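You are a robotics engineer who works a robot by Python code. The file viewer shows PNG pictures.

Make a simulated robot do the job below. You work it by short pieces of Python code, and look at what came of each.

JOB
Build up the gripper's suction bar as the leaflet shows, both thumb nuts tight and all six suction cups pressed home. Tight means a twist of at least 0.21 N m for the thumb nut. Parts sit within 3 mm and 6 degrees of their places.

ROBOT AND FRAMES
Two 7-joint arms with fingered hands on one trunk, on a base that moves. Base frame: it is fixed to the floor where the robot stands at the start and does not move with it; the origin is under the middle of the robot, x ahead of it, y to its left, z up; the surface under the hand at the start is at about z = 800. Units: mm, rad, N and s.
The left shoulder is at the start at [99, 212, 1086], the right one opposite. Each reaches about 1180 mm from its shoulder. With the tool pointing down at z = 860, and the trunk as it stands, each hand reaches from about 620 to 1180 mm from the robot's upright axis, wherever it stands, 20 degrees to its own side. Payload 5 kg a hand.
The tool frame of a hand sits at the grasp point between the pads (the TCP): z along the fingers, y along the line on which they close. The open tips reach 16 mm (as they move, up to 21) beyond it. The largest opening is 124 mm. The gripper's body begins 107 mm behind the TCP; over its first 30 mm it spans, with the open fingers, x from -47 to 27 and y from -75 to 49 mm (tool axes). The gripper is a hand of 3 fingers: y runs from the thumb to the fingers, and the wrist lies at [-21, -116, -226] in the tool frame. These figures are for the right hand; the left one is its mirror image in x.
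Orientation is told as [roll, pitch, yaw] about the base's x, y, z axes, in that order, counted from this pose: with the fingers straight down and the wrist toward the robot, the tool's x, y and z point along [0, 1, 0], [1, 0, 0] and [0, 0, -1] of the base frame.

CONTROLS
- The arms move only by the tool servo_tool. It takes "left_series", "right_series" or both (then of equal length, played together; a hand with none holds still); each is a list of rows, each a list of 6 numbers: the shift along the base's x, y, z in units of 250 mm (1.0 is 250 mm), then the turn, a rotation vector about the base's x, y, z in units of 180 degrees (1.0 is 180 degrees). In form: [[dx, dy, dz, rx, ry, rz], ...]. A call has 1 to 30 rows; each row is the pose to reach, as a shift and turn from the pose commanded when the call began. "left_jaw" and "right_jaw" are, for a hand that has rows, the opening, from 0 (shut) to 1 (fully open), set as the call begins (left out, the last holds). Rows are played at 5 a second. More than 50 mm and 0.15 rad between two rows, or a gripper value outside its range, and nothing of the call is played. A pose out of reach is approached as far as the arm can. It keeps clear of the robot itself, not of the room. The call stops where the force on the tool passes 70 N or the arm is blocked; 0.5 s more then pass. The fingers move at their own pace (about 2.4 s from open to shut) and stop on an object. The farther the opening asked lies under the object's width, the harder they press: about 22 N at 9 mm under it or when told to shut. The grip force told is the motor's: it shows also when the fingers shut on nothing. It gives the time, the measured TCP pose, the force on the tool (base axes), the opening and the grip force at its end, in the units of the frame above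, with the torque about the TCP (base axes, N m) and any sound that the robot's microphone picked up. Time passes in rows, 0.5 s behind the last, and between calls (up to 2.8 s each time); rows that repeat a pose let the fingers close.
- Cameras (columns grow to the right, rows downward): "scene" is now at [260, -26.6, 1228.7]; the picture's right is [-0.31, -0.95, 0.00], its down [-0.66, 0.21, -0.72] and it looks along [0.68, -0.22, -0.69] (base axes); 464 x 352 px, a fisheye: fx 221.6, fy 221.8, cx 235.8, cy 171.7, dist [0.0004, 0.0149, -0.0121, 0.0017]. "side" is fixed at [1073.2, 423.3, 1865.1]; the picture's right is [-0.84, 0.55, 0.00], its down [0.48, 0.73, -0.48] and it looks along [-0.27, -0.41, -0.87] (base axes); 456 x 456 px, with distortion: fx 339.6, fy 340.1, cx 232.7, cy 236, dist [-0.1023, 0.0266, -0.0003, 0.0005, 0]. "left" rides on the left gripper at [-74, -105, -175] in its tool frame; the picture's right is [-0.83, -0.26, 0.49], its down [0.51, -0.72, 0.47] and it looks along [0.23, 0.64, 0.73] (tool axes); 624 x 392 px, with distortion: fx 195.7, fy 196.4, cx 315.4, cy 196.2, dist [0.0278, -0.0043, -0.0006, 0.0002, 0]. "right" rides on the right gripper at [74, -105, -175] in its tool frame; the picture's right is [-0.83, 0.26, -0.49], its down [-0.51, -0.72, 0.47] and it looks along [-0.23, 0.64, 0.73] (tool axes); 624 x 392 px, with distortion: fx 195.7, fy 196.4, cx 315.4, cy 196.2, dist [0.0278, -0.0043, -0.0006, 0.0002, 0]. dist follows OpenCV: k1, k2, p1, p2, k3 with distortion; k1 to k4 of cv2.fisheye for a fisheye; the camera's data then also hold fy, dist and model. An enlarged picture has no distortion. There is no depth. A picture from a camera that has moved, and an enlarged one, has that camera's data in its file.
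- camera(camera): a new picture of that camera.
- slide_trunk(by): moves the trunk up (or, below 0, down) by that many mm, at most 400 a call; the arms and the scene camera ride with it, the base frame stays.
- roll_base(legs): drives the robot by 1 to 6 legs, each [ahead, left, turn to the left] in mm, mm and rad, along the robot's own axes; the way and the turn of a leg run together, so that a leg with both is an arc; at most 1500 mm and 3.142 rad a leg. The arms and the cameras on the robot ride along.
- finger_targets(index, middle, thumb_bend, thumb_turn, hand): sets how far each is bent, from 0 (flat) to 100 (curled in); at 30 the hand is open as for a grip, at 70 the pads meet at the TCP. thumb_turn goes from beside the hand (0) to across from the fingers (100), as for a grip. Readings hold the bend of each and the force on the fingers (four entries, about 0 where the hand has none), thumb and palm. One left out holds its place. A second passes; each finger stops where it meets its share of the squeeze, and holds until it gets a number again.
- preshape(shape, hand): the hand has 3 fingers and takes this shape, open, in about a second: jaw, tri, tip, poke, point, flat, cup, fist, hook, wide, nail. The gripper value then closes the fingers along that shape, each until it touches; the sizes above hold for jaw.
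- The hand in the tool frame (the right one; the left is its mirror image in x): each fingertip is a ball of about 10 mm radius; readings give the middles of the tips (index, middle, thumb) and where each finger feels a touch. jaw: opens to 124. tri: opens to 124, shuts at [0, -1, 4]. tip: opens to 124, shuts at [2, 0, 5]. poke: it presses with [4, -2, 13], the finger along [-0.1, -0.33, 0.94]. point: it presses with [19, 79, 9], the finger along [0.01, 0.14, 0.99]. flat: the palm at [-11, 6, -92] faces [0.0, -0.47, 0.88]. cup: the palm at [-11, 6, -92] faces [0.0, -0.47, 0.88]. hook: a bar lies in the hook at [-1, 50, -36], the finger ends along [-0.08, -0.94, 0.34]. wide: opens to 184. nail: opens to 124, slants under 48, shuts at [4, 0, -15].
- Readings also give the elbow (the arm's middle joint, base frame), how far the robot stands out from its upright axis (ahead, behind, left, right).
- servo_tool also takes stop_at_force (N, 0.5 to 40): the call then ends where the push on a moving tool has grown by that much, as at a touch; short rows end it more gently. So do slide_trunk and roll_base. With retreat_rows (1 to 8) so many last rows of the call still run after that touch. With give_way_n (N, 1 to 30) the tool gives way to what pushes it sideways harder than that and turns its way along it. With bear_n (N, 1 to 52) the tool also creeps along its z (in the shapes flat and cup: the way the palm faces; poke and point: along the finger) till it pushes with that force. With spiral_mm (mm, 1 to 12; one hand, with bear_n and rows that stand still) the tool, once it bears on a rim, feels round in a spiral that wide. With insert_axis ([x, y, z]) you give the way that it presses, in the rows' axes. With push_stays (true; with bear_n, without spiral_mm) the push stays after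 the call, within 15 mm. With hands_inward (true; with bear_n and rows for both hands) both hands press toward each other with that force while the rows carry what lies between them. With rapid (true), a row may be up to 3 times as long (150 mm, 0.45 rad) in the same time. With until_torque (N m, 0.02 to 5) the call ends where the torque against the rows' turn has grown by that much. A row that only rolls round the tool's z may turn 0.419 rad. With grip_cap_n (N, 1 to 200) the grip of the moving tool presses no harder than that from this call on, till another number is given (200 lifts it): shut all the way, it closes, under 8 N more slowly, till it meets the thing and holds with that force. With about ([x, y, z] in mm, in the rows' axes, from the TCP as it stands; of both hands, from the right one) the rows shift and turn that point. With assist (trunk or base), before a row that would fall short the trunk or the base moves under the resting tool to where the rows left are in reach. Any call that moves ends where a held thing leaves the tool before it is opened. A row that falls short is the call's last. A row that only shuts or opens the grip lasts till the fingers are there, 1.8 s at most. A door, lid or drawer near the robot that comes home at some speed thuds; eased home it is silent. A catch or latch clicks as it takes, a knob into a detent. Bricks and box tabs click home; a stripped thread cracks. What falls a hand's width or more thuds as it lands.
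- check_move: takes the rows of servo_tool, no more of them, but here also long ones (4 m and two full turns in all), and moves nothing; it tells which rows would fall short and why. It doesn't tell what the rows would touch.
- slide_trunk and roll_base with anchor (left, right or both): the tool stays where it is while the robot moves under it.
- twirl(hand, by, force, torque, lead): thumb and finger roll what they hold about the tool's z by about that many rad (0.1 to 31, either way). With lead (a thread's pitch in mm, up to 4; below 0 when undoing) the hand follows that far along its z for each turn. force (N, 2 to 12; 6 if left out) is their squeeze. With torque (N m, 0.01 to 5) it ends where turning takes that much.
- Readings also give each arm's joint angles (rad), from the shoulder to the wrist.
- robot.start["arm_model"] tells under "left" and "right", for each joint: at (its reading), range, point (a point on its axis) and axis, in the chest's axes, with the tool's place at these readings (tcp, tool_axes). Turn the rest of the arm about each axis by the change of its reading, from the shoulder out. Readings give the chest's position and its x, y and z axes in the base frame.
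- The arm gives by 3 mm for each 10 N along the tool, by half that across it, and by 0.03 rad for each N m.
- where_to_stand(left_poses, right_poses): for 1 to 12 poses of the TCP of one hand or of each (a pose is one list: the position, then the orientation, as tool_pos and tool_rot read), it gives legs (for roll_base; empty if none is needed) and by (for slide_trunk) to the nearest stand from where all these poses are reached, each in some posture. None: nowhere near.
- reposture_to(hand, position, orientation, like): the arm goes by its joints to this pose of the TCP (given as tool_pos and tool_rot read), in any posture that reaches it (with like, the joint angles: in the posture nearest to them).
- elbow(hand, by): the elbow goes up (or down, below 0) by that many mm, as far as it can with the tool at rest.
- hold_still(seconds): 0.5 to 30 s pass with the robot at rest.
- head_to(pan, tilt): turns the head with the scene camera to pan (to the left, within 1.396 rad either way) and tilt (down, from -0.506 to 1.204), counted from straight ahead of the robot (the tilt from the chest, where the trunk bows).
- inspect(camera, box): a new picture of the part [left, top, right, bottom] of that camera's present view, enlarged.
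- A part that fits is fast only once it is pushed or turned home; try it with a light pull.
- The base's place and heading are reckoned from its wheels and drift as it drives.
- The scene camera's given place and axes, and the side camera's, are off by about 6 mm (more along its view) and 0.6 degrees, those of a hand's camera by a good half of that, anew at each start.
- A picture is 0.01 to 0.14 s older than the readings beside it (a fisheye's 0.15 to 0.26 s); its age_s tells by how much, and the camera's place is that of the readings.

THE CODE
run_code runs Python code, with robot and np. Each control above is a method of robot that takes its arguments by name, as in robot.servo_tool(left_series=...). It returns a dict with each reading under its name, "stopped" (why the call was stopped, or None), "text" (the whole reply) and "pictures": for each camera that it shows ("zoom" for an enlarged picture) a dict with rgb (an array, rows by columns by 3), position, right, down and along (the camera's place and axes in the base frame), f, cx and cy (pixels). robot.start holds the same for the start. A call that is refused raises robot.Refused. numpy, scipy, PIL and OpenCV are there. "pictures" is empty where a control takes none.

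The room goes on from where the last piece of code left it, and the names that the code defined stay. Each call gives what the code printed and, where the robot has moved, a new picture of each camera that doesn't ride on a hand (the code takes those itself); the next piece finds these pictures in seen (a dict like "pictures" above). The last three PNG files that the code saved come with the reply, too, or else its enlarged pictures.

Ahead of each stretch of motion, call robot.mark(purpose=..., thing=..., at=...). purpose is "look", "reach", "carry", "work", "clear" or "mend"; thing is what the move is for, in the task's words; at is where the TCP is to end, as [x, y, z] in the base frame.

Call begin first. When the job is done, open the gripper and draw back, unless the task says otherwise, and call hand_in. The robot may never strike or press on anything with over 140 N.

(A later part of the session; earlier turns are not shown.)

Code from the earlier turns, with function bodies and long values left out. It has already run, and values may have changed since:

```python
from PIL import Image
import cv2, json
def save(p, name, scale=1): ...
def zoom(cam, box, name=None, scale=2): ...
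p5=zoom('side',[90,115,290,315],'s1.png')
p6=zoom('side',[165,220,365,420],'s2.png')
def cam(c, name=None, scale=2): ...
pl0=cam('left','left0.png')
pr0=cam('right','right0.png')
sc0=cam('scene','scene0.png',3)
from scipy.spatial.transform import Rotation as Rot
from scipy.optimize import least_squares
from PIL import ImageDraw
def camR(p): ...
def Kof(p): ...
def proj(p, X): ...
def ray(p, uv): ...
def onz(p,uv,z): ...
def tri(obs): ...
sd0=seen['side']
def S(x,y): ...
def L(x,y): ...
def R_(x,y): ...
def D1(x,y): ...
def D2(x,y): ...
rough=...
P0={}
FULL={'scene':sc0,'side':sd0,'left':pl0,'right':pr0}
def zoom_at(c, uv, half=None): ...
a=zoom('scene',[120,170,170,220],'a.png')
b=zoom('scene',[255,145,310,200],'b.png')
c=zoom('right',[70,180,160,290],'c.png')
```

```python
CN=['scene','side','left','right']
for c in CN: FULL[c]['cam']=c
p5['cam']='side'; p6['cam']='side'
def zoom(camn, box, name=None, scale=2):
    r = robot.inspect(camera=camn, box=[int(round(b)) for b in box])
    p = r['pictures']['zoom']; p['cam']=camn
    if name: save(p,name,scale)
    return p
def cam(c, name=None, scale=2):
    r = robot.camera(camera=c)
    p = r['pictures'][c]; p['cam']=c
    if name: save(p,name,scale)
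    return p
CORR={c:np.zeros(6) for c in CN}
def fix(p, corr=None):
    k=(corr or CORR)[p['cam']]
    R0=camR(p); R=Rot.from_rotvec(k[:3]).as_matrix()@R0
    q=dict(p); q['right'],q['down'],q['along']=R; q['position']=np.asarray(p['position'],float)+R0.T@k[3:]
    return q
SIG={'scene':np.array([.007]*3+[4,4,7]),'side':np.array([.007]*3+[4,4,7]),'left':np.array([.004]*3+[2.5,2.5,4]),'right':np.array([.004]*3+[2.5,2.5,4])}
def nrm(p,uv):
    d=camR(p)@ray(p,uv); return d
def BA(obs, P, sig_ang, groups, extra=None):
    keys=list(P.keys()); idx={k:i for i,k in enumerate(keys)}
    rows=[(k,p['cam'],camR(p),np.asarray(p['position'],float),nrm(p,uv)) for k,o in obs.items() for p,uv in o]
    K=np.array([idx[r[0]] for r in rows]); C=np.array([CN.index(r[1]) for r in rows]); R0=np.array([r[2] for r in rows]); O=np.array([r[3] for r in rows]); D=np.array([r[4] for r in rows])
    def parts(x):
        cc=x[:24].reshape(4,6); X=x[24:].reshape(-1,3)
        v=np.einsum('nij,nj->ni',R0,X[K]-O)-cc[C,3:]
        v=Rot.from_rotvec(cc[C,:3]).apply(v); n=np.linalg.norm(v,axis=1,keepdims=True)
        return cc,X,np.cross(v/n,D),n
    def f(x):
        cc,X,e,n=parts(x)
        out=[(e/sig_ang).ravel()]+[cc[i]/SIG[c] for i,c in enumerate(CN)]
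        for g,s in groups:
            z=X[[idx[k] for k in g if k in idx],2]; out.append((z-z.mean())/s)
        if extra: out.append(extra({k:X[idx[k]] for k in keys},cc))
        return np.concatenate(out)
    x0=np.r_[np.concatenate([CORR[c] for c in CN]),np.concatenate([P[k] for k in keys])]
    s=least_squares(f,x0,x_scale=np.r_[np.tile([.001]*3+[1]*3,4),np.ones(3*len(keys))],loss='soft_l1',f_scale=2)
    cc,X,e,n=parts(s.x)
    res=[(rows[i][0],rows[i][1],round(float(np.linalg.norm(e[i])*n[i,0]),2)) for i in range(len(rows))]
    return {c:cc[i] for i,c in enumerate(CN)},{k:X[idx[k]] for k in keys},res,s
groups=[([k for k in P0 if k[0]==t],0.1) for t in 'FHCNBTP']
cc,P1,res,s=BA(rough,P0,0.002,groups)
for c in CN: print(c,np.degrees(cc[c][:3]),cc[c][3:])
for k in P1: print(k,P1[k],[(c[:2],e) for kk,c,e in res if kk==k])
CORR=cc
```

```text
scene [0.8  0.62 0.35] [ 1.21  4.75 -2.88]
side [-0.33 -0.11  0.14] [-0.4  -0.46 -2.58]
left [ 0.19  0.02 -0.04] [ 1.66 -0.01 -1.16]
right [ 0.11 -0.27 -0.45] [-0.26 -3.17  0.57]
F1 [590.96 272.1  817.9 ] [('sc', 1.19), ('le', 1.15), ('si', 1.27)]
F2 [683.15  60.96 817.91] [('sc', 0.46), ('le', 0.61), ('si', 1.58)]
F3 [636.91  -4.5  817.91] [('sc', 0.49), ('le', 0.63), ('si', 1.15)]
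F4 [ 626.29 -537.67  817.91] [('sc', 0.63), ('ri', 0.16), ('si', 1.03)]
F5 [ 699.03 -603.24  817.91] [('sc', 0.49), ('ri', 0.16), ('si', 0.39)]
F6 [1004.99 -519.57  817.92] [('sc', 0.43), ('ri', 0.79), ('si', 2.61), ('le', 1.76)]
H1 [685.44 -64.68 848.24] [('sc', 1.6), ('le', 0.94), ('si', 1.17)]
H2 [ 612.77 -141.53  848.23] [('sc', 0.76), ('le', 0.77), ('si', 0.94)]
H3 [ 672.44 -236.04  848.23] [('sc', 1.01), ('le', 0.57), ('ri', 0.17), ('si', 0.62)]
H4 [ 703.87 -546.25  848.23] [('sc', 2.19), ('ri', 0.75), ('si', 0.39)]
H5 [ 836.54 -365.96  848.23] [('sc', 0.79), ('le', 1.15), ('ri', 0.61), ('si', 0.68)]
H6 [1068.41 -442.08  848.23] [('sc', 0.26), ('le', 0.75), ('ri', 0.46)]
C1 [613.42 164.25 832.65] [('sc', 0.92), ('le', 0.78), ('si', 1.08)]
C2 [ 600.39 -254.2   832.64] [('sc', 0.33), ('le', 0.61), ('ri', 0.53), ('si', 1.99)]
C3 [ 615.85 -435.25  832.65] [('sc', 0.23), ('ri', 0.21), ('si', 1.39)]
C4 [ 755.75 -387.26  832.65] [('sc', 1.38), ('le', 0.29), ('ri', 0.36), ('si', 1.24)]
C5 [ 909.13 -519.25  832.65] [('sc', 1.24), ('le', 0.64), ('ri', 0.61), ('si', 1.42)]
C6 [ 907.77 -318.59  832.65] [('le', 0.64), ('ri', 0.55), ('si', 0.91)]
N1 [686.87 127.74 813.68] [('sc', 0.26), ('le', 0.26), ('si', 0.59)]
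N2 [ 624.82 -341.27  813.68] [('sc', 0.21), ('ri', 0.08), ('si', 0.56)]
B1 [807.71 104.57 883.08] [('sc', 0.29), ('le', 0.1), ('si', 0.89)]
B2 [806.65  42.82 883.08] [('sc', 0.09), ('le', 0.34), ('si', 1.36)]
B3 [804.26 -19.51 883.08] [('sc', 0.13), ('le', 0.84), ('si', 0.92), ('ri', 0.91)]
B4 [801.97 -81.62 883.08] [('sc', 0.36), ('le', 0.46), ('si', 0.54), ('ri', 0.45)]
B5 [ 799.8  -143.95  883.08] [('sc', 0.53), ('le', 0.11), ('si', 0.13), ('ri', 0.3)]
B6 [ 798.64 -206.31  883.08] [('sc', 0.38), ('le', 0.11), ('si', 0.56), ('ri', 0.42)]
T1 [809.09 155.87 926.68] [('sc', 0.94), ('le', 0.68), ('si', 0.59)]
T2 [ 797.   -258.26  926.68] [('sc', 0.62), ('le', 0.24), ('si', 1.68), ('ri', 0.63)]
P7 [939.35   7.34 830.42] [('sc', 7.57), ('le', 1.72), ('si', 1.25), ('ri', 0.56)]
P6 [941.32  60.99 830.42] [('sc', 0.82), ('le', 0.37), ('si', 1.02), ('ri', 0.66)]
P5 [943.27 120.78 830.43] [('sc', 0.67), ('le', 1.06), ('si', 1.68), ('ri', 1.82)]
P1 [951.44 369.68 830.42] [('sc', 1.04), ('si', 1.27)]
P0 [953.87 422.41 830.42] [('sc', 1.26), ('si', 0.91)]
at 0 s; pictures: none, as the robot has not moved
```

```python
def zoom_on(c, X, full=None, mm=70):
    p=fix(full or FULL[c]); H,W=p['rgb'].shape[:2]
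    X=np.asarray(X,float)
    if (camR(p)@(X-p['position']))[2]<=0: return None
    uv=proj(p,X)[0]
    if not(3<uv[0]<W-3 and 3<uv[1]<H-3): return None
    pts=proj(p,X+mm/2*np.array([[1,0,0],[-1,0,0],[0,1,0],[0,-1,0],[0,0,1],[0,0,-1]]))
    need=np.abs(pts-uv).max(0)
    s=min(6, W/2/need[0], H/2/need[1])
    hx,hy=W/2/s,H/2/s
    u=float(np.clip(uv[0],hx,W-hx)); v=float(np.clip(uv[1],hy,H-hy))
    return zoom(c,[max(0,u-hx),max(0,v-hy),min(W,u+hx),min(H,v+hy)])
def ortho(p, X, half=15, res=8):
    q=fix(p); n=int(2*half*res)
    g=(np.arange(n)+.5)/res-half
    # picture up = +x, picture left = +y
    XX=np.zeros((n,n,3)); XX[...,0]=X[0]-g[:,None]; XX[...,1]=X[1]-g[None,:]; XX[...,2]=X[2]
    uv=proj(q,XX.reshape(-1,3)).reshape(n,n,2).astype(np.float32)
    return cv2.remap(np.asarray(p['rgb'],np.uint8),uv[...,0],uv[...,1],cv2.INTER_CUBIC)
def montage(tiles, labels, cols, name):
    h=max(t.shape[0] for t in tiles); w=max(t.shape[1] for t in tiles); rows=(len(tiles)+cols-1)//cols
    im=Image.new('RGB',(cols*(w+4),rows*(h+4)),(255,255,255)); d=ImageDraw.Draw(im)
    for i,(t,l) in enumerate(zip(tiles,labels)):
        x,y=(i%cols)*(w+4),(i//cols)*(h+4); im.paste(Image.fromarray(t),(x,y)); d.text((x+3,y+2),l,fill=(255,255,0))
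    im.save(name)
P1['P4']=P1['P5']+(P1['P1']-P1['P5'])/4; P1['P3']=P1['P5']+(P1['P1']-P1['P5'])/2; P1['P2']=P1['P5']+(P1['P1']-P1['P5'])*3/4
Z={}
import time
t0=time.time()
for k in P1:
    cs=[p['cam'] for p,uv in rough[k]] if k in rough else ['scene','side','left']
    for c in cs:
        z=zoom_on(c,P1[k]-[0,0,10],mm=80)
        if z is not None: Z[k,c]=z
print(len(Z),time.time()-t0)
def show(keys,name,half=12,res=8,cols=8,P=None):
    P=P or P1
    T=[];Lb=[]
    for (k,c),z in Z.items():
        if k in keys:
            t=ortho(z,P[k],half,res).copy(); n=t.shape[0]
            cv2.drawMarker(t,(n//2,n//2),(255,0,0),cv2.MARKER_CROSS,10,1)
            T.append(t);Lb.append(k+' '+c)
    montage(T,Lb,cols,name)
show([k for k in P1 if k[0] in 'BP'],'m1.png')
show([k for k in P1 if k[0] in 'FHT'],'m2.png')
show([k for k in P1 if k[0] in 'CN'],'m3.png',half=24,res=4)
```

```text
120 241.32592177391052
at 0 s; pictures: m1.png, m2.png, m3.png
```

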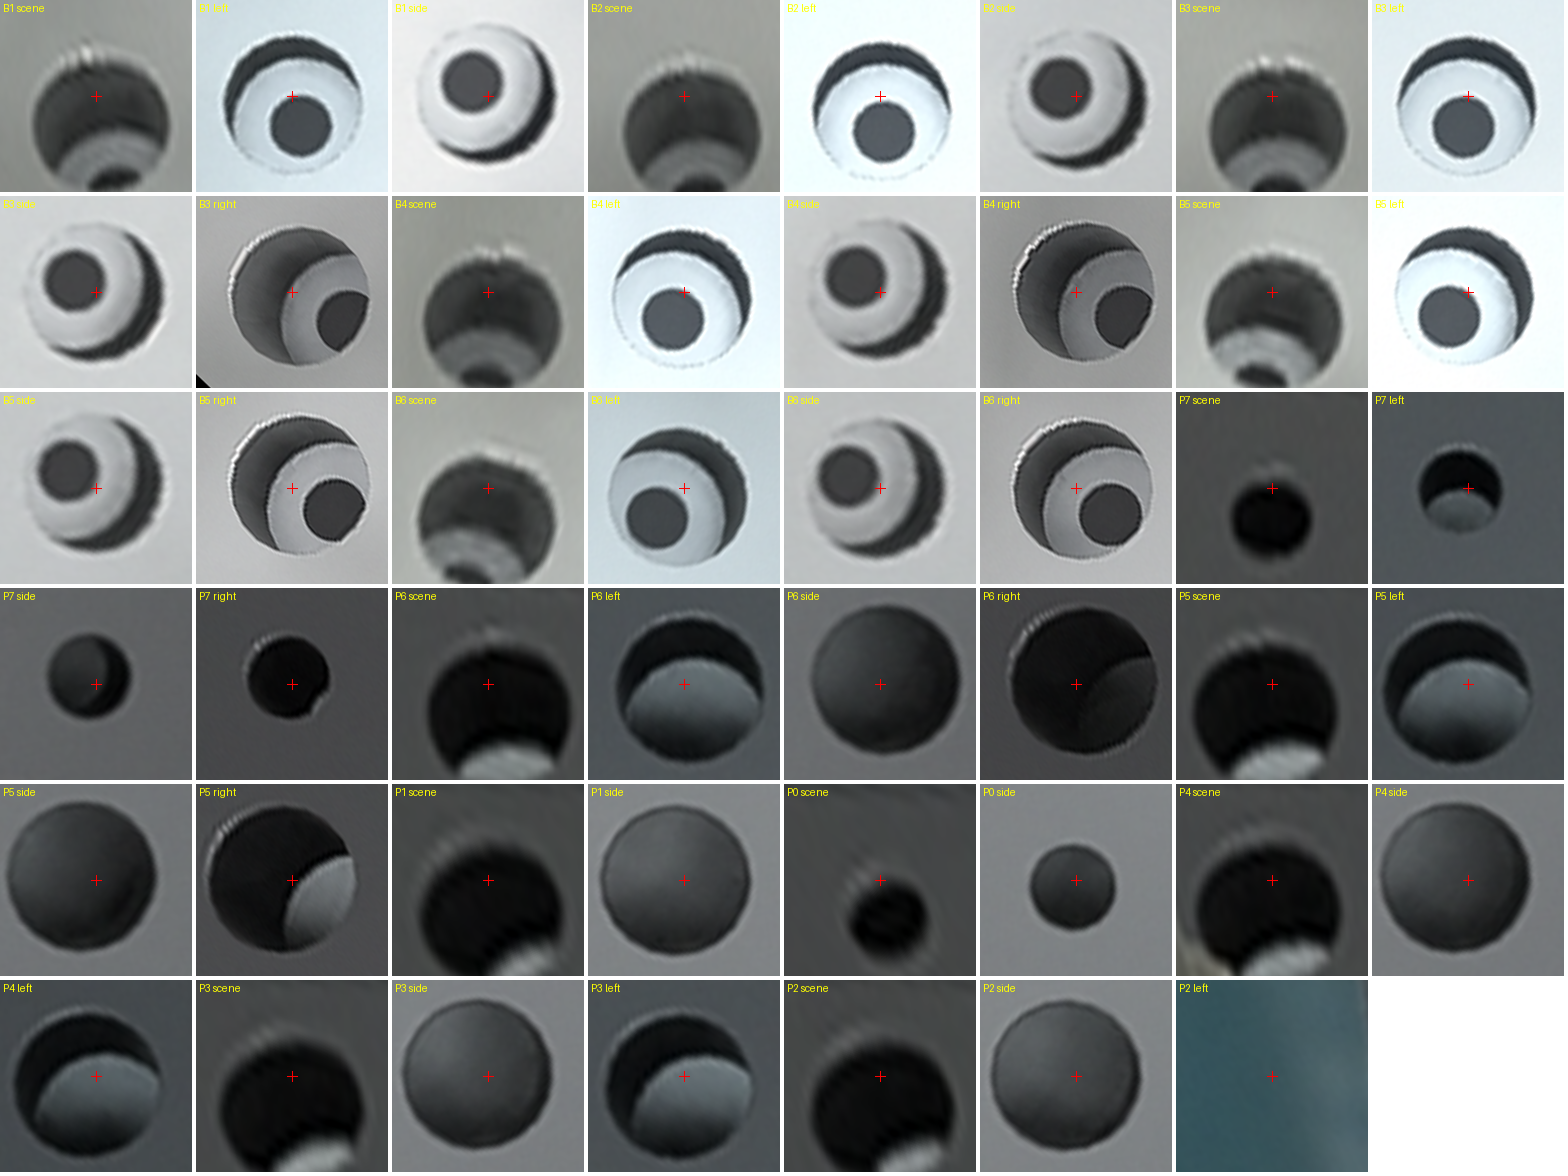

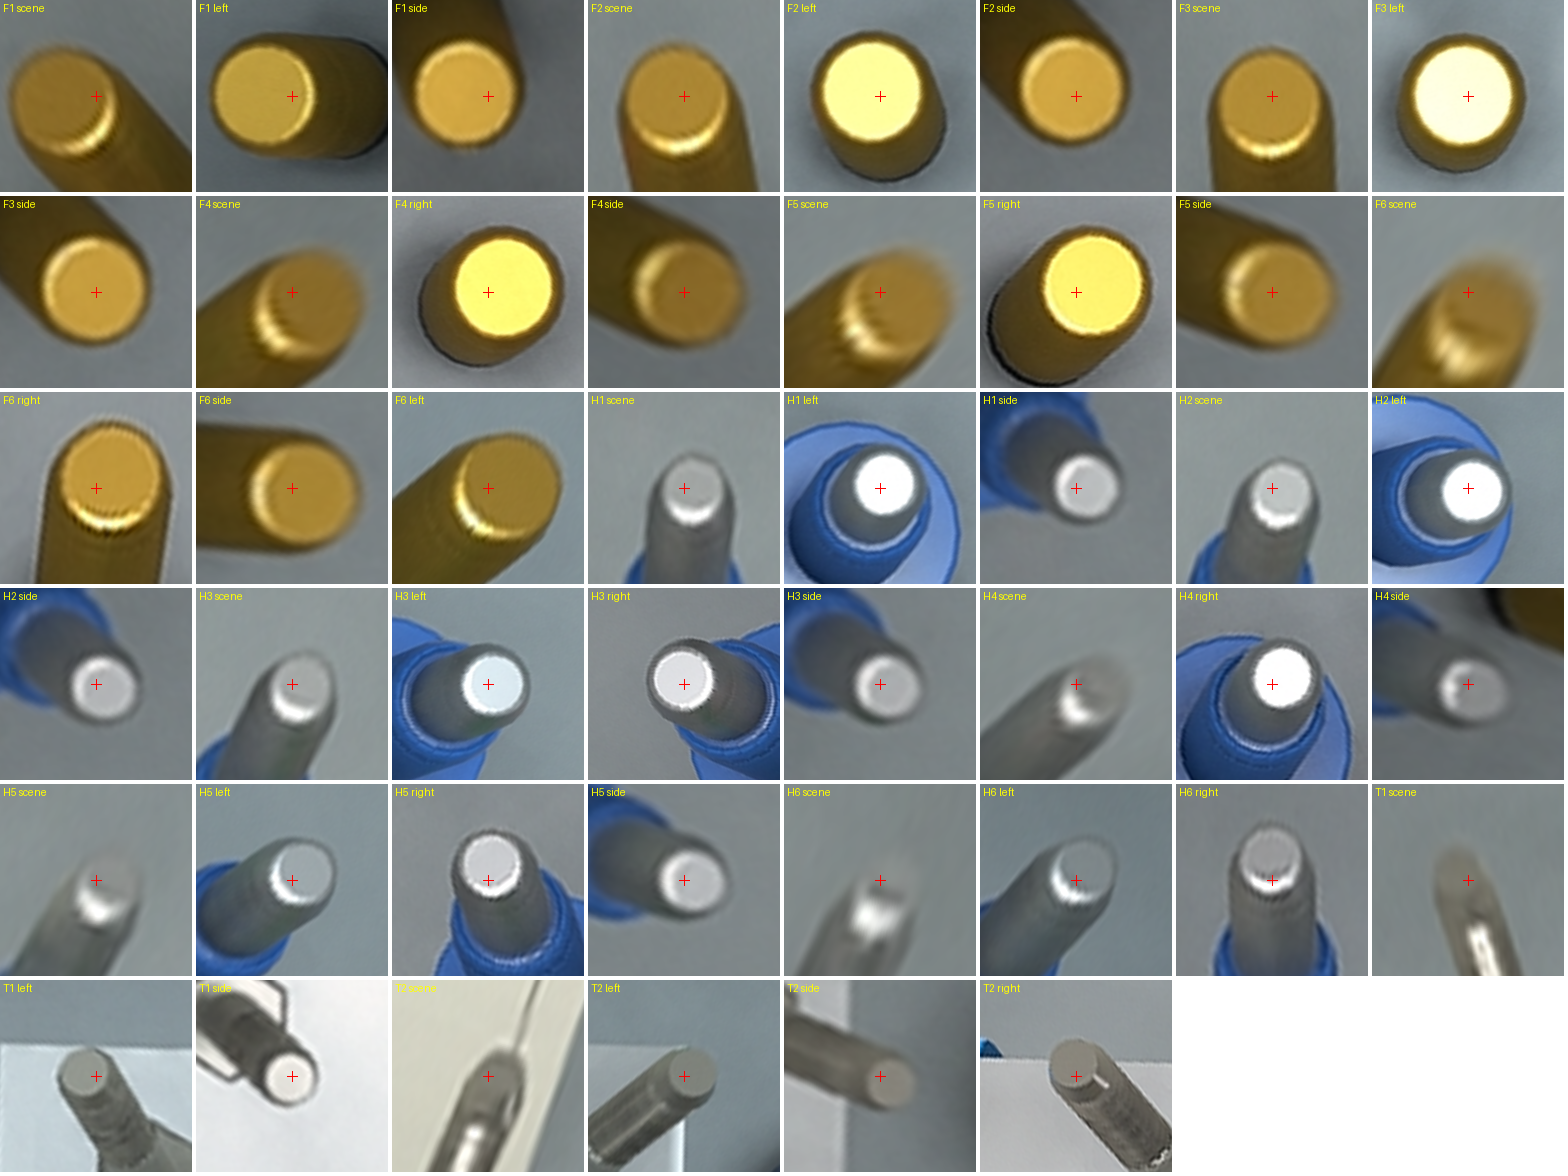

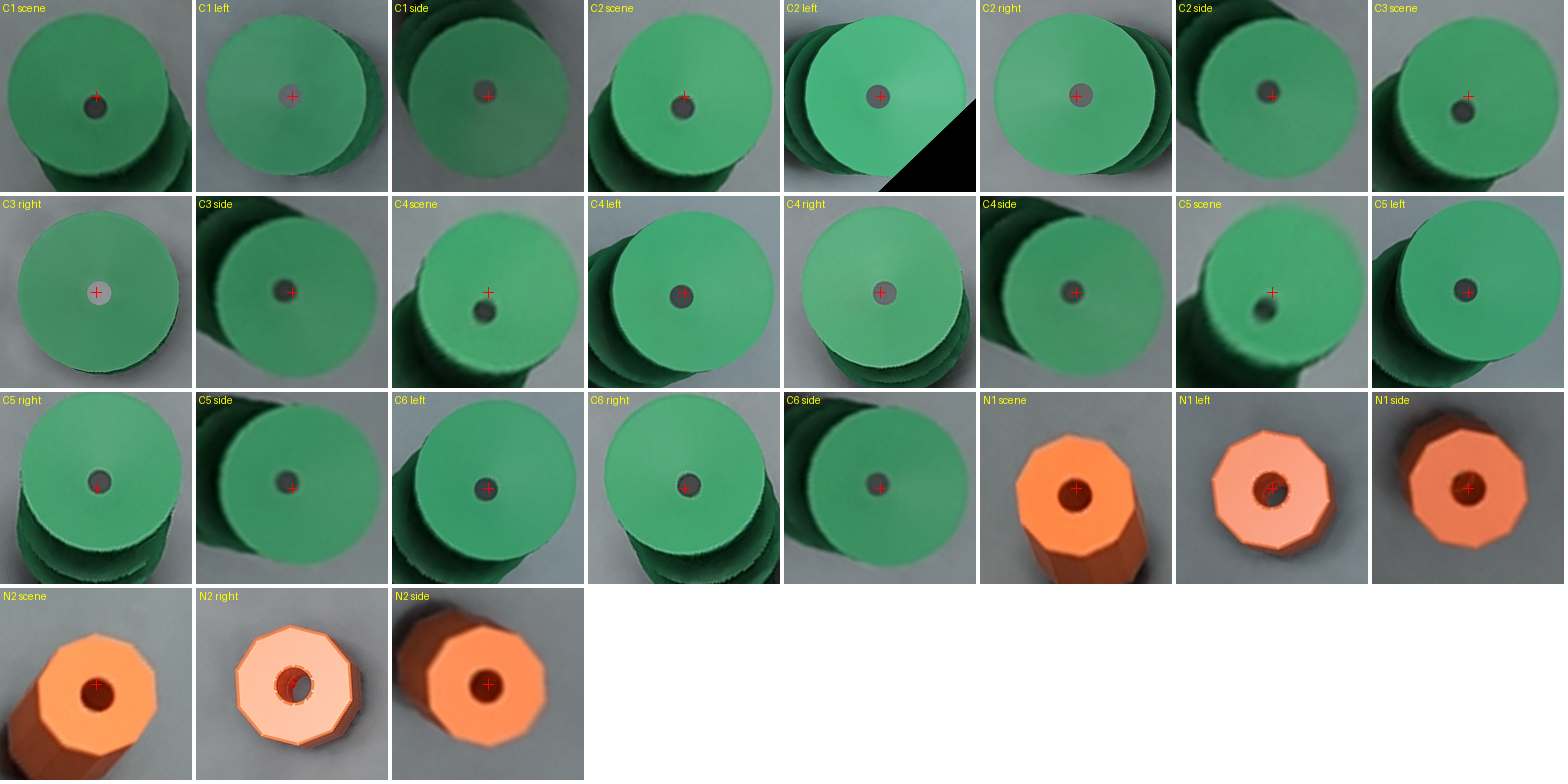

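```python
from scipy import ndimage as ndi
def circfit(p, X, r0, search=4.5, dr=0.5, sign=0, res=8, ang=None):
    half=r0+search+3
    t=ortho(p,X,half,res).astype(np.float32); n=t.shape[0]; half=n/res/2
    t=cv2.GaussianBlur(t,(0,0),1.0)
    gx=np.stack([cv2.Sobel(t[...,i],cv2.CV_32F,1,0) for i in range(3)],-1); gy=np.stack([cv2.Sobel(t[...,i],cv2.CV_32F,0,1) for i in range(3)],-1)
    th=np.linspace(0,2*np.pi,72,endpoint=False) if ang is None else ang
    cs,sn=np.cos(th),np.sin(th); c0=(n-1)/2
    def score(cx,cy,r):
        x=(np.asarray(cx)[...,None]+r*cs).astype(np.float32).reshape(-1,len(th)); y=(np.asarray(cy)[...,None]+r*sn).astype(np.float32).reshape(-1,len(th))
        a=cv2.remap(gx,x,y,cv2.INTER_LINEAR); b=cv2.remap(gy,x,y,cv2.INTER_LINEAR)
        rad=a*cs[None,:,None]+b*sn[None,:,None]; tan=-a*sn[None,:,None]+b*cs[None,:,None]
        m=np.linalg.norm(rad,axis=-1) if sign==0 else np.maximum(sign*rad.mean(-1),0)*1.7
        m=np.maximum(m-np.linalg.norm(tan,axis=-1),0)
        return np.sqrt(m).mean(-1)
    g=np.arange(-search*res,search*res+1,1.5); CX,CY=np.meshgrid(c0+g,c0+g); CX=CX.ravel(); CY=CY.ravel()
    best=(-1,)
    for r in np.arange(r0-dr,r0+dr+.01,0.15)*res:
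        s=score(CX,CY,r); i=s.argmax()
        if s[i]>best[0]: best=(s[i],CX[i],CY[i],r)
    _,cx,cy,r=best
    g=np.arange(-2,2.01,.25); CX,CY=np.meshgrid(cx+g,cy+g); CX=CX.ravel(); CY=CY.ravel(); best=(-1,)
    for rr in r+np.arange(-1,1.01,.25):
        s=score(CX,CY,rr); i=s.argmax()
        if s[i]>best[0]: best=(s[i],CX[i],CY[i],rr)
    s,cx,cy,r=best
    Y=np.array([X[0]-(cy-c0)/res,X[1]-(cx-c0)/res,X[2]])
    vis=np.clip(t,0,255).astype(np.uint8).copy(); cv2.circle(vis,(int(cx*16),int(cy*16)),int(r*16),(255,0,0),1,cv2.LINE_AA,4)
    return dict(X=Y,r=r/res,s=float(s),uv=proj(fix(p),Y)[0],vis=cv2.resize(vis,(192,192),interpolation=cv2.INTER_AREA))
def spec(k):
    if k in('P0','P7'): return 5.2,1
    return {'B':(8.6,0),'P':(9.3,0),'F':(5.9,-1),'H':(3.7,-1),'C':(20,0),'N':(4.3,1),'T':(2.9,0)}[k[0]]
FIT={}
for (k,c),z in Z.items():
    if (k,c)==('P2','left'): continue
    r0,sg=spec(k); X=P1[k]+([0,0,4] if k[0]=='C' else 0)
    FIT[k,c]=circfit(z,X,r0,sign=sg,search=6 if c=='scene' else 3.5)
ks=list(FIT)
for i in range(3):
    kk=ks[i*40:(i+1)*40]
    montage([FIT[k]['vis'] for k in kk],['%s %s r%.2f s%.1f'%(*k,FIT[k]['r'],FIT[k]['s']) for k in kk],8,'m%d.png'%i)
```

```text
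at 0 s; pictures: m0.png, m1.png, m2.png
```

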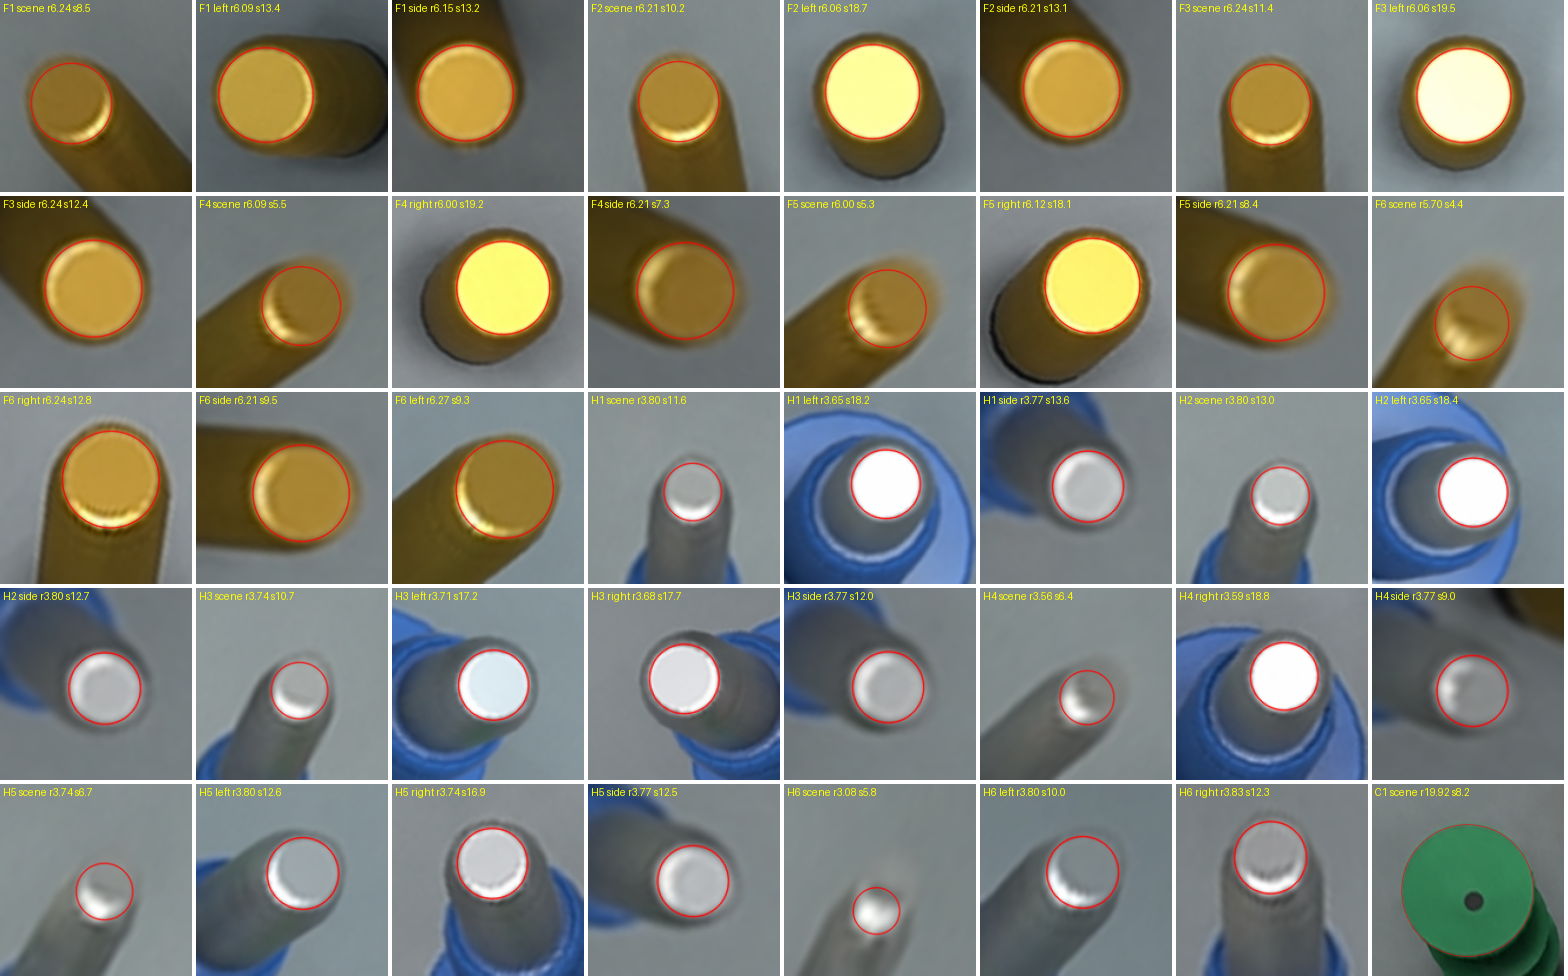

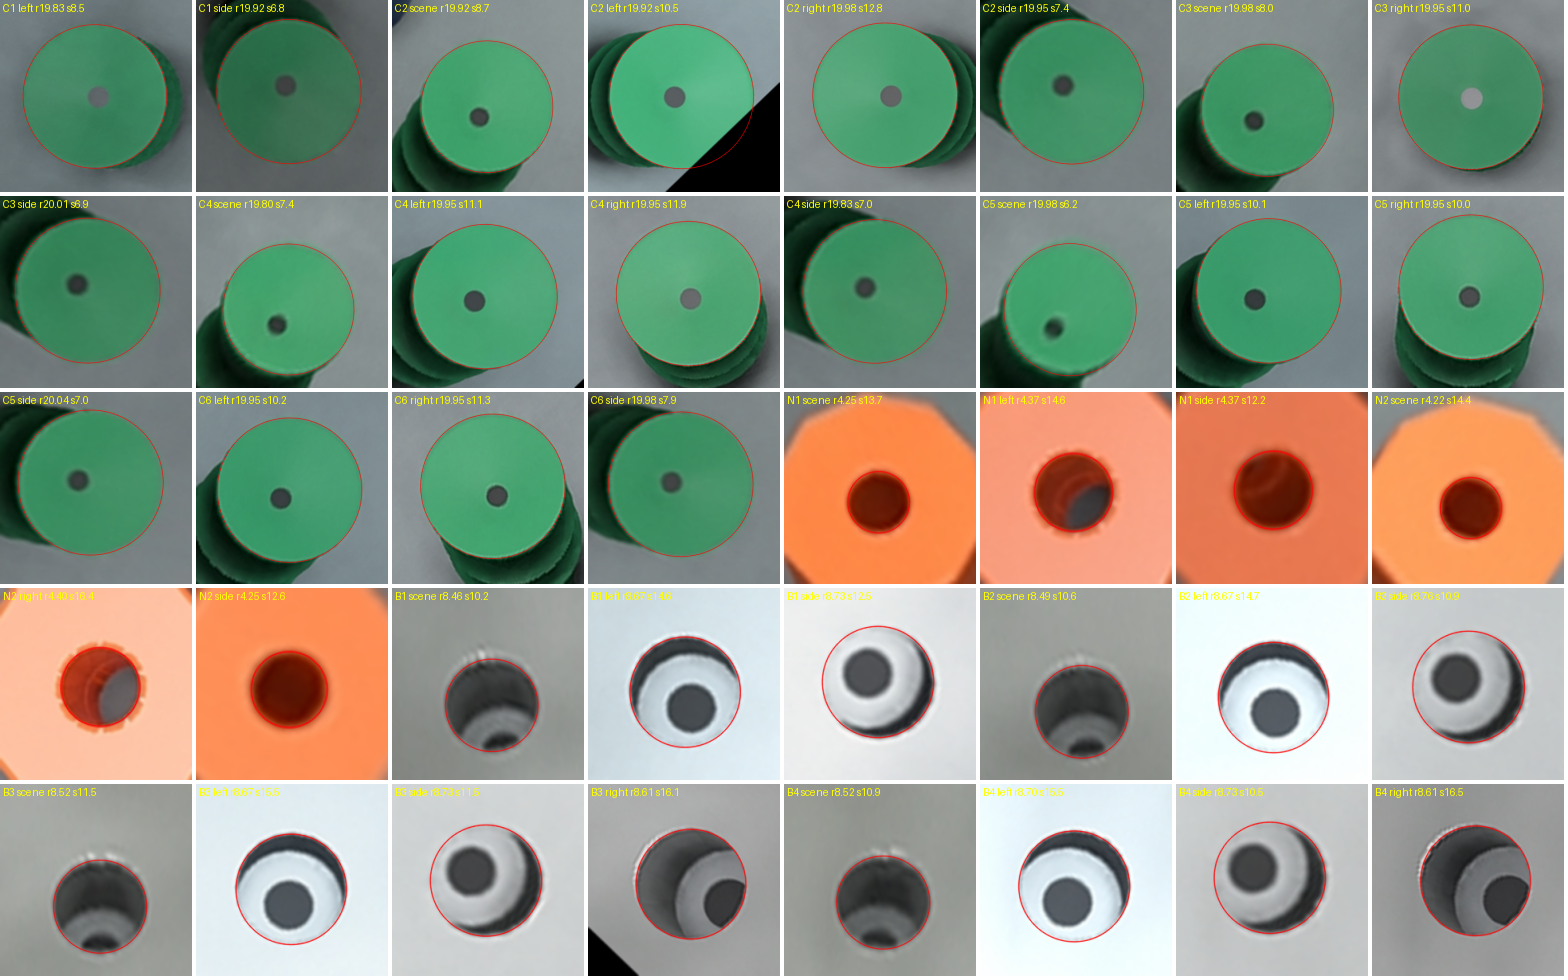

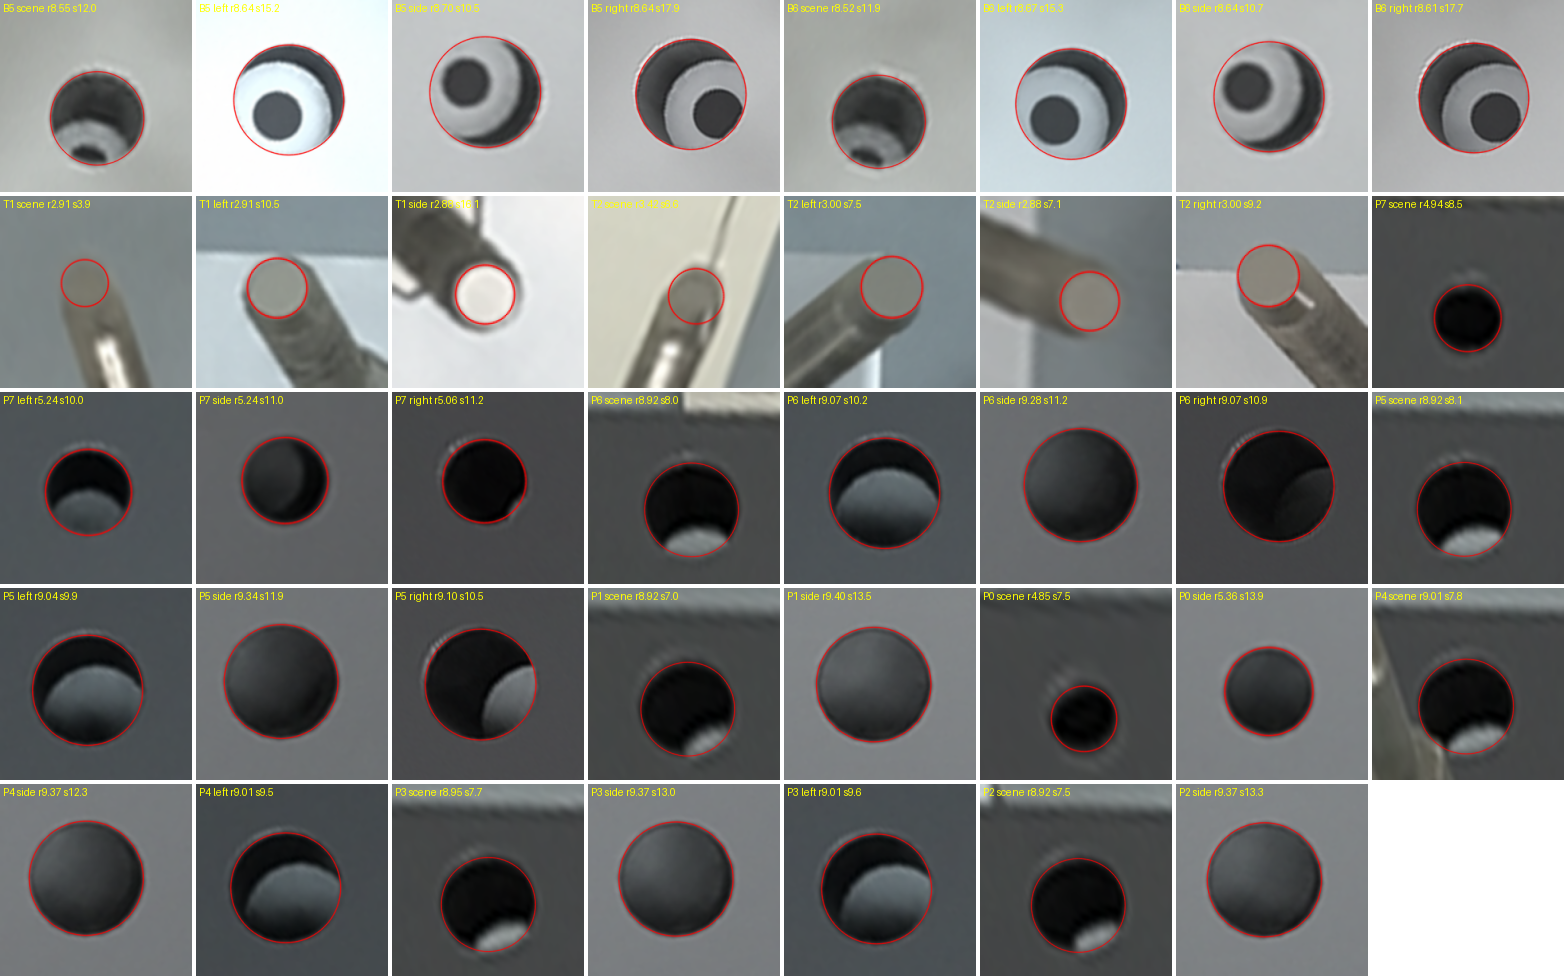

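```python
bad={('F6','scene'),('H6','scene'),('H4','scene'),('H5','scene'),('F4','scene'),('F5','scene'),('T2','scene'),('T1','scene')}
OBS={}
for (k,c),f in FIT.items():
    if (k,c) in bad: continue
    OBS.setdefault(k,[]).append((Z[k,c],f['uv']))
groups=[([k for k in P1 if k[0]==t],0.05) for t in 'FHCNBTP']
cc,P2,res,s=BA(OBS,P1,0.0003,groups)
for c in CN: print(c,np.degrees(cc[c][:3]),cc[c][3:])
for k in P2: print(k,P2[k],[(c[:2],e) for kk,c,e in res if kk==k])
CORR=cc
cov=np.linalg.inv(s.jac.T@s.jac); sd=np.sqrt(np.diag(cov))
print(sd[24:].reshape(-1,3)[[0,5,20,25]])
for a,b in zip(['T1','B1','B2','B3','B4','B5','B6'],['B1','B2','B3','B4','B5','B6','T2']): print(a,b,np.linalg.norm((P2[a]-P2[b])[:2]).round(2),end='; ')
print()
for i in range(7): print(np.linalg.norm((P2['P%d'%i]-P2['P%d'%(i+1)])[:2]).round(2),end='; ')
```

```text
scene [0.62 0.74 0.36] [ 1.2   5.12 -1.74]
side [-0.33 -0.13  0.17] [-0.69 -0.12 -6.02]
left [ 0.2  0.2 -0.1] [ 2.27 -0.98 -2.62]
right [ 0.08 -0.33 -0.51] [-1.5  -2.73  0.53]
F1 [591.23 276.38 818.19] [('sc', 0.09), ('le', 0.12), ('si', 0.14)]
F2 [684.23  62.37 818.19] [('sc', 0.04), ('le', 0.03), ('si', 0.05)]
F3 [637.42  -3.69 818.19] [('sc', 0.02), ('le', 0.03), ('si', 0.12)]
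F4 [ 626.56 -538.65  818.19] [('ri', 0.02), ('si', 0.23)]
F5 [ 699.37 -604.36  818.19] [('ri', 0.01), ('si', 0.08)]
F6 [1005.47 -521.03  818.19] [('ri', 0.02), ('si', 0.01), ('le', 0.05)]
H1 [686.14 -65.11 849.36] [('sc', 0.11), ('le', 0.07), ('si', 0.02)]
H2 [ 612.72 -141.83  849.36] [('sc', 0.05), ('le', 0.03), ('si', 0.07)]
H3 [ 672.74 -236.12  849.36] [('sc', 0.15), ('le', 0.05), ('ri', 0.06), ('si', 0.15)]
H4 [ 703.95 -546.51  849.36] [('ri', 0.01), ('si', 0.05)]
H5 [ 837.39 -366.21  849.37] [('le', 0.07), ('ri', 0.04), ('si', 0.15)]
H6 [1069.27 -441.69  849.36] [('le', 0.04), ('ri', 0.02)]
C1 [613.65 165.76 834.97] [('sc', 0.09), ('le', 0.06), ('si', 0.16)]
C2 [ 600.82 -254.37  834.98] [('sc', 0.06), ('le', 0.05), ('ri', 0.04), ('si', 0.16)]
C3 [ 615.58 -435.15  834.97] [('sc', 0.04), ('ri', 0.03), ('si', 0.18)]
C4 [ 755.77 -387.63  834.97] [('sc', 0.07), ('le', 0.03), ('ri', 0.02), ('si', 0.08)]
C5 [ 911.24 -519.82  834.97] [('sc', 0.27), ('le', 0.08), ('ri', 0.07), ('si', 0.09)]
C6 [ 909.28 -319.03  834.97] [('le', 0.03), ('ri', 0.01), ('si', 0.08)]
N1 [686.88 128.64 813.89] [('sc', 0.0), ('le', 0.03), ('si', 0.17)]
N2 [ 624.44 -341.15  813.88] [('sc', 0.05), ('ri', 0.03), ('si', 0.07)]
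B1 [808.05 105.23 882.03] [('sc', 0.21), ('le', 0.11), ('si', 0.1)]
B2 [806.09  42.92 882.03] [('sc', 0.06), ('le', 0.07), ('si', 0.18)]
B3 [804.25 -19.37 882.02] [('sc', 0.12), ('le', 0.02), ('si', 0.14), ('ri', 0.06)]
B4 [802.43 -81.65 882.03] [('sc', 0.11), ('le', 0.07), ('si', 0.1), ('ri', 0.03)]
B5 [ 800.55 -143.98  882.03] [('sc', 0.06), ('le', 0.04), ('si', 0.01), ('ri', 0.04)]
B6 [ 798.73 -206.28  882.03] [('sc', 0.02), ('le', 0.08), ('si', 0.23), ('ri', 0.05)]
T1 [809.61 157.47 928.5 ] [('le', 0.03), ('si', 0.1)]
T2 [ 797.21 -258.57  928.51] [('le', 0.07), ('si', 0.12), ('ri', 0.03)]
P7 [940.89   8.64 829.66] [('sc', 0.08), ('le', 0.08), ('si', 0.1), ('ri', 0.1)]
P6 [942.49  60.93 829.66] [('sc', 0.08), ('le', 0.02), ('si', 0.18), ('ri', 0.02)]
P5 [944.35 123.23 829.66] [('sc', 0.09), ('le', 0.06), ('si', 0.06), ('ri', 0.14)]
P1 [951.9  372.26 829.65] [('sc', 0.06), ('si', 0.04)]
P0 [953.58 424.6  829.66] [('sc', 0.12), ('si', 0.07)]
P4 [946.27 185.49 829.66] [('sc', 0.02), ('si', 0.07), ('le', 0.02)]
P3 [948.16 247.69 829.65] [('sc', 0.12), ('si', 0.03), ('le', 0.07)]
P2 [949.96 310.01 829.65] [('sc', 0.12), ('si', 0.09)]
[[2.13 2.66 3.33]
 [3.11 2.75 3.33]
 [2.26 2.13 3.09]
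 [2.25 1.79 3.09]]
T1 B1 52.26; B1 B2 62.34; B2 B3 62.32; B3 B4 62.3; B4 B5 62.36; B5 B6 62.32; B6 T2 52.32; 
52.37; 62.28; 62.35; 62.23; 62.29; 62.33; 52.32;
at 0 s; pictures: none, as the robot has not moved
```

```python
P=dict(P2)
def profmap(items, rmax, z0, z1, res=10):
    rs=np.arange(0.5,rmax,1/res); zs=np.arange(z1,z0,-1/res); acc=np.zeros((len(zs),len(rs)))
    for p,X in items:
        q=fix(p); im=cv2.GaussianBlur(np.asarray(p['rgb'],np.float32),(0,0),0.8)
        gx=cv2.Sobel(im,cv2.CV_32F,1,0); gy=cv2.Sobel(im,cv2.CV_32F,0,1)
        a0=np.arctan2(*(q['position']-X)[[1,0]]); R=camR(q)
        s=0
        for th in a0+np.linspace(-1.45,1.45,25):
            def pr(th):
                W=np.zeros((len(zs),len(rs),3)); W[...,0]=X[0]+rs*np.cos(th); W[...,1]=X[1]+rs*np.sin(th); W[...,2]=zs[:,None]
                C=(W-q['position'])@R.T; return (C[...,:2]/C[...,2:]*q['f']+[q['cx'],q['cy']]).astype(np.float32)
            uv=pr(th); t=pr(th+.02)-uv; t/=np.linalg.norm(t,axis=-1,keepdims=True)
            a=cv2.remap(gx,uv[...,0],uv[...,1],1); b=cv2.remap(gy,uv[...,0],uv[...,1],1)
            nn=np.linalg.norm(-a*t[...,1:]+b*t[...,:1],axis=-1); tt=np.linalg.norm(a*t[...,:1]+b*t[...,1:],axis=-1)
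            s=s+np.sqrt(np.maximum(nn-tt,0))
        acc+=s/s.max()
    return rs,zs,acc
def peaks(rs,zs,acc,n=8):
    m=(acc==ndi.maximum_filter(acc,15)); ij=np.argwhere(m); v=acc[m]; o=np.argsort(-v)[:n]
    return [(round(rs[j],1),round(zs[i],1),round(v_/acc.max(),2)) for (i,j),v_ in zip(ij[o],v[o])]
for t,rm,z0,z1 in [('F',10,792,822),('H',18,792,853),('C',23,792,839),('N',17,792,817),('B',11,868,885),('T',12,878,932)]:
    it=[(Z[k,c],P[k]) for (k,c) in Z if k[0]==t]
    print(t,[tuple(map(float,x)) for x in peaks(*profmap(it,rm,z0,z1),n=10)])
```

```text
F [(5.9, 817.5, 1.0), (7.8, 797.6, 0.74), (8.3, 801.1, 0.46), (8.2, 811.7, 0.24), (0.5, 802.1, 0.1), (0.5, 822.0, 0.1)]
H [(3.4, 848.7, 1.0), (7.8, 818.7, 0.75), (14.1, 817.7, 0.75), (14.9, 796.8, 0.74), (5.4, 838.9, 0.53), (4.9, 836.3, 0.39), (7.2, 838.0, 0.38), (6.9, 813.5, 0.38), (5.8, 809.6, 0.32), (15.0, 813.8, 0.32)]
C [(19.9, 834.7, 1.0), (2.9, 831.2, 0.89), (19.5, 815.0, 0.74), (19.5, 823.0, 0.63), (19.7, 817.7, 0.58), (17.5, 796.3, 0.53), (18.3, 797.0, 0.53), (19.6, 826.3, 0.49), (12.4, 796.6, 0.47), (17.8, 825.3, 0.42)]
N [(4.3, 813.9, 1.0), (14.3, 813.3, 0.87), (14.1, 796.4, 0.49), (13.1, 795.4, 0.49), (14.3, 802.7, 0.47), (11.5, 799.7, 0.47), (9.9, 792.5, 0.42), (1.2, 801.6, 0.33), (0.5, 817.0, 0.22), (0.5, 797.0, 0.22)]
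B [(4.2, 877.9, 1.0), (8.8, 882.3, 0.87), (0.5, 884.7, 0.37), (0.5, 881.9, 0.34), (0.5, 879.4, 0.24), (7.9, 868.1, 0.21), (10.9, 875.2, 0.06), (10.4, 873.9, 0.06)]
T [(7.3, 882.4, 1.0), (6.2, 900.7, 0.69), (6.2, 902.6, 0.68), (2.8, 928.4, 0.66), (4.1, 899.4, 0.66), (3.5, 901.1, 0.54), (3.7, 911.7, 0.5), (4.1, 913.3, 0.46), (0.7, 893.5, 0.46), (1.7, 910.6, 0.45)]
at 0 s; pictures: none, as the robot has not moved
```

```python
def circ3(c,r,n=72,axis=None):
    th=np.linspace(0,2*np.pi,n+1)
    if axis is None: u,v=np.array([1,0,0.]),np.array([0,1,0.])
    else:
        u=np.cross(axis,[0,1,0.]); u/=np.linalg.norm(u); v=np.cross(axis,u)
    return np.asarray(c)+r*(np.outer(np.cos(th),u)+np.outer(np.sin(th),v))
def view(p, X, half=35, n=500):
    q=fix(p); d=np.asarray(X,float)-q['position']; L=np.linalg.norm(d); d/=L
    r=np.cross(d,[0,0,1.]); r/=np.linalg.norm(r); dn=np.cross(d,r)
    v=dict(position=q['position'],right=r,down=dn,along=d,f=L*n/2/half,cx=(n-1)/2,cy=(n-1)/2)
    g=(np.arange(n)-(n-1)/2)/v['f']; W=d+g[None,:,None]*r+g[:,None,None]*dn
    uv=proj(q,q['position']+L*W.reshape(-1,3)).reshape(n,n,2).astype(np.float32)
    v['rgb']=cv2.remap(np.asarray(p['rgb'],np.uint8),uv[...,0],uv[...,1],cv2.INTER_CUBIC)
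    return v
def draw(v, curves, col=(255,0,0), dots=True):
    im=v['rgb'].copy()
    for c in curves:
        uv=proj(v,c)
        if dots:
            for u in uv[::2]: cv2.circle(im,(int(u[0]*16),int(u[1]*16)),10,col,-1,cv2.LINE_AA,4)
        else: cv2.polylines(im,[(uv*16).astype(np.int32)],False,col,1,cv2.LINE_AA,4)
    return im
ZT=797.2
PROF={'F':[(7.8,0),(7.8,2),(7.8,18.5),(5.5,21)],
'H':[(14.8,0),(14.8,19.5),(14,21),(7.6,21),(7.6,39.5),(5.2,41),(5.2,50),(3.2,52)],
'C':[(12.4,0),(19.5,18),(19.5,26),(20,37.7)],
'N':[(10,0),(14.6,5),(14.6,16.6)],
'T':[(7.3,85),(7.3,103),(4,103),(4,129),(2.9,131.3)]}
T=[];Lb=[]
for k,c in [('F3','scene'),('H2','scene'),('C2','scene'),('N2','scene'),('T2','right'),('T2','scene'),('H6','right'),('C5','scene'),('F6','left')]:
    zs=[z for r,z in PROF[k[0]]]
    X=np.r_[P[k][:2],ZT+(max(zs)+min(zs))/2]
    v=view(Z[k,c],X,32 if k[0] in 'HCT' else 20)
    T.append(draw(v,[circ3(np.r_[X[:2],ZT+z],r) for r,z in PROF[k[0]]])); Lb.append(k+c)
montage(T,Lb,3,'m0.png')
```

```text
at 0 s; pictures: m0.png
```

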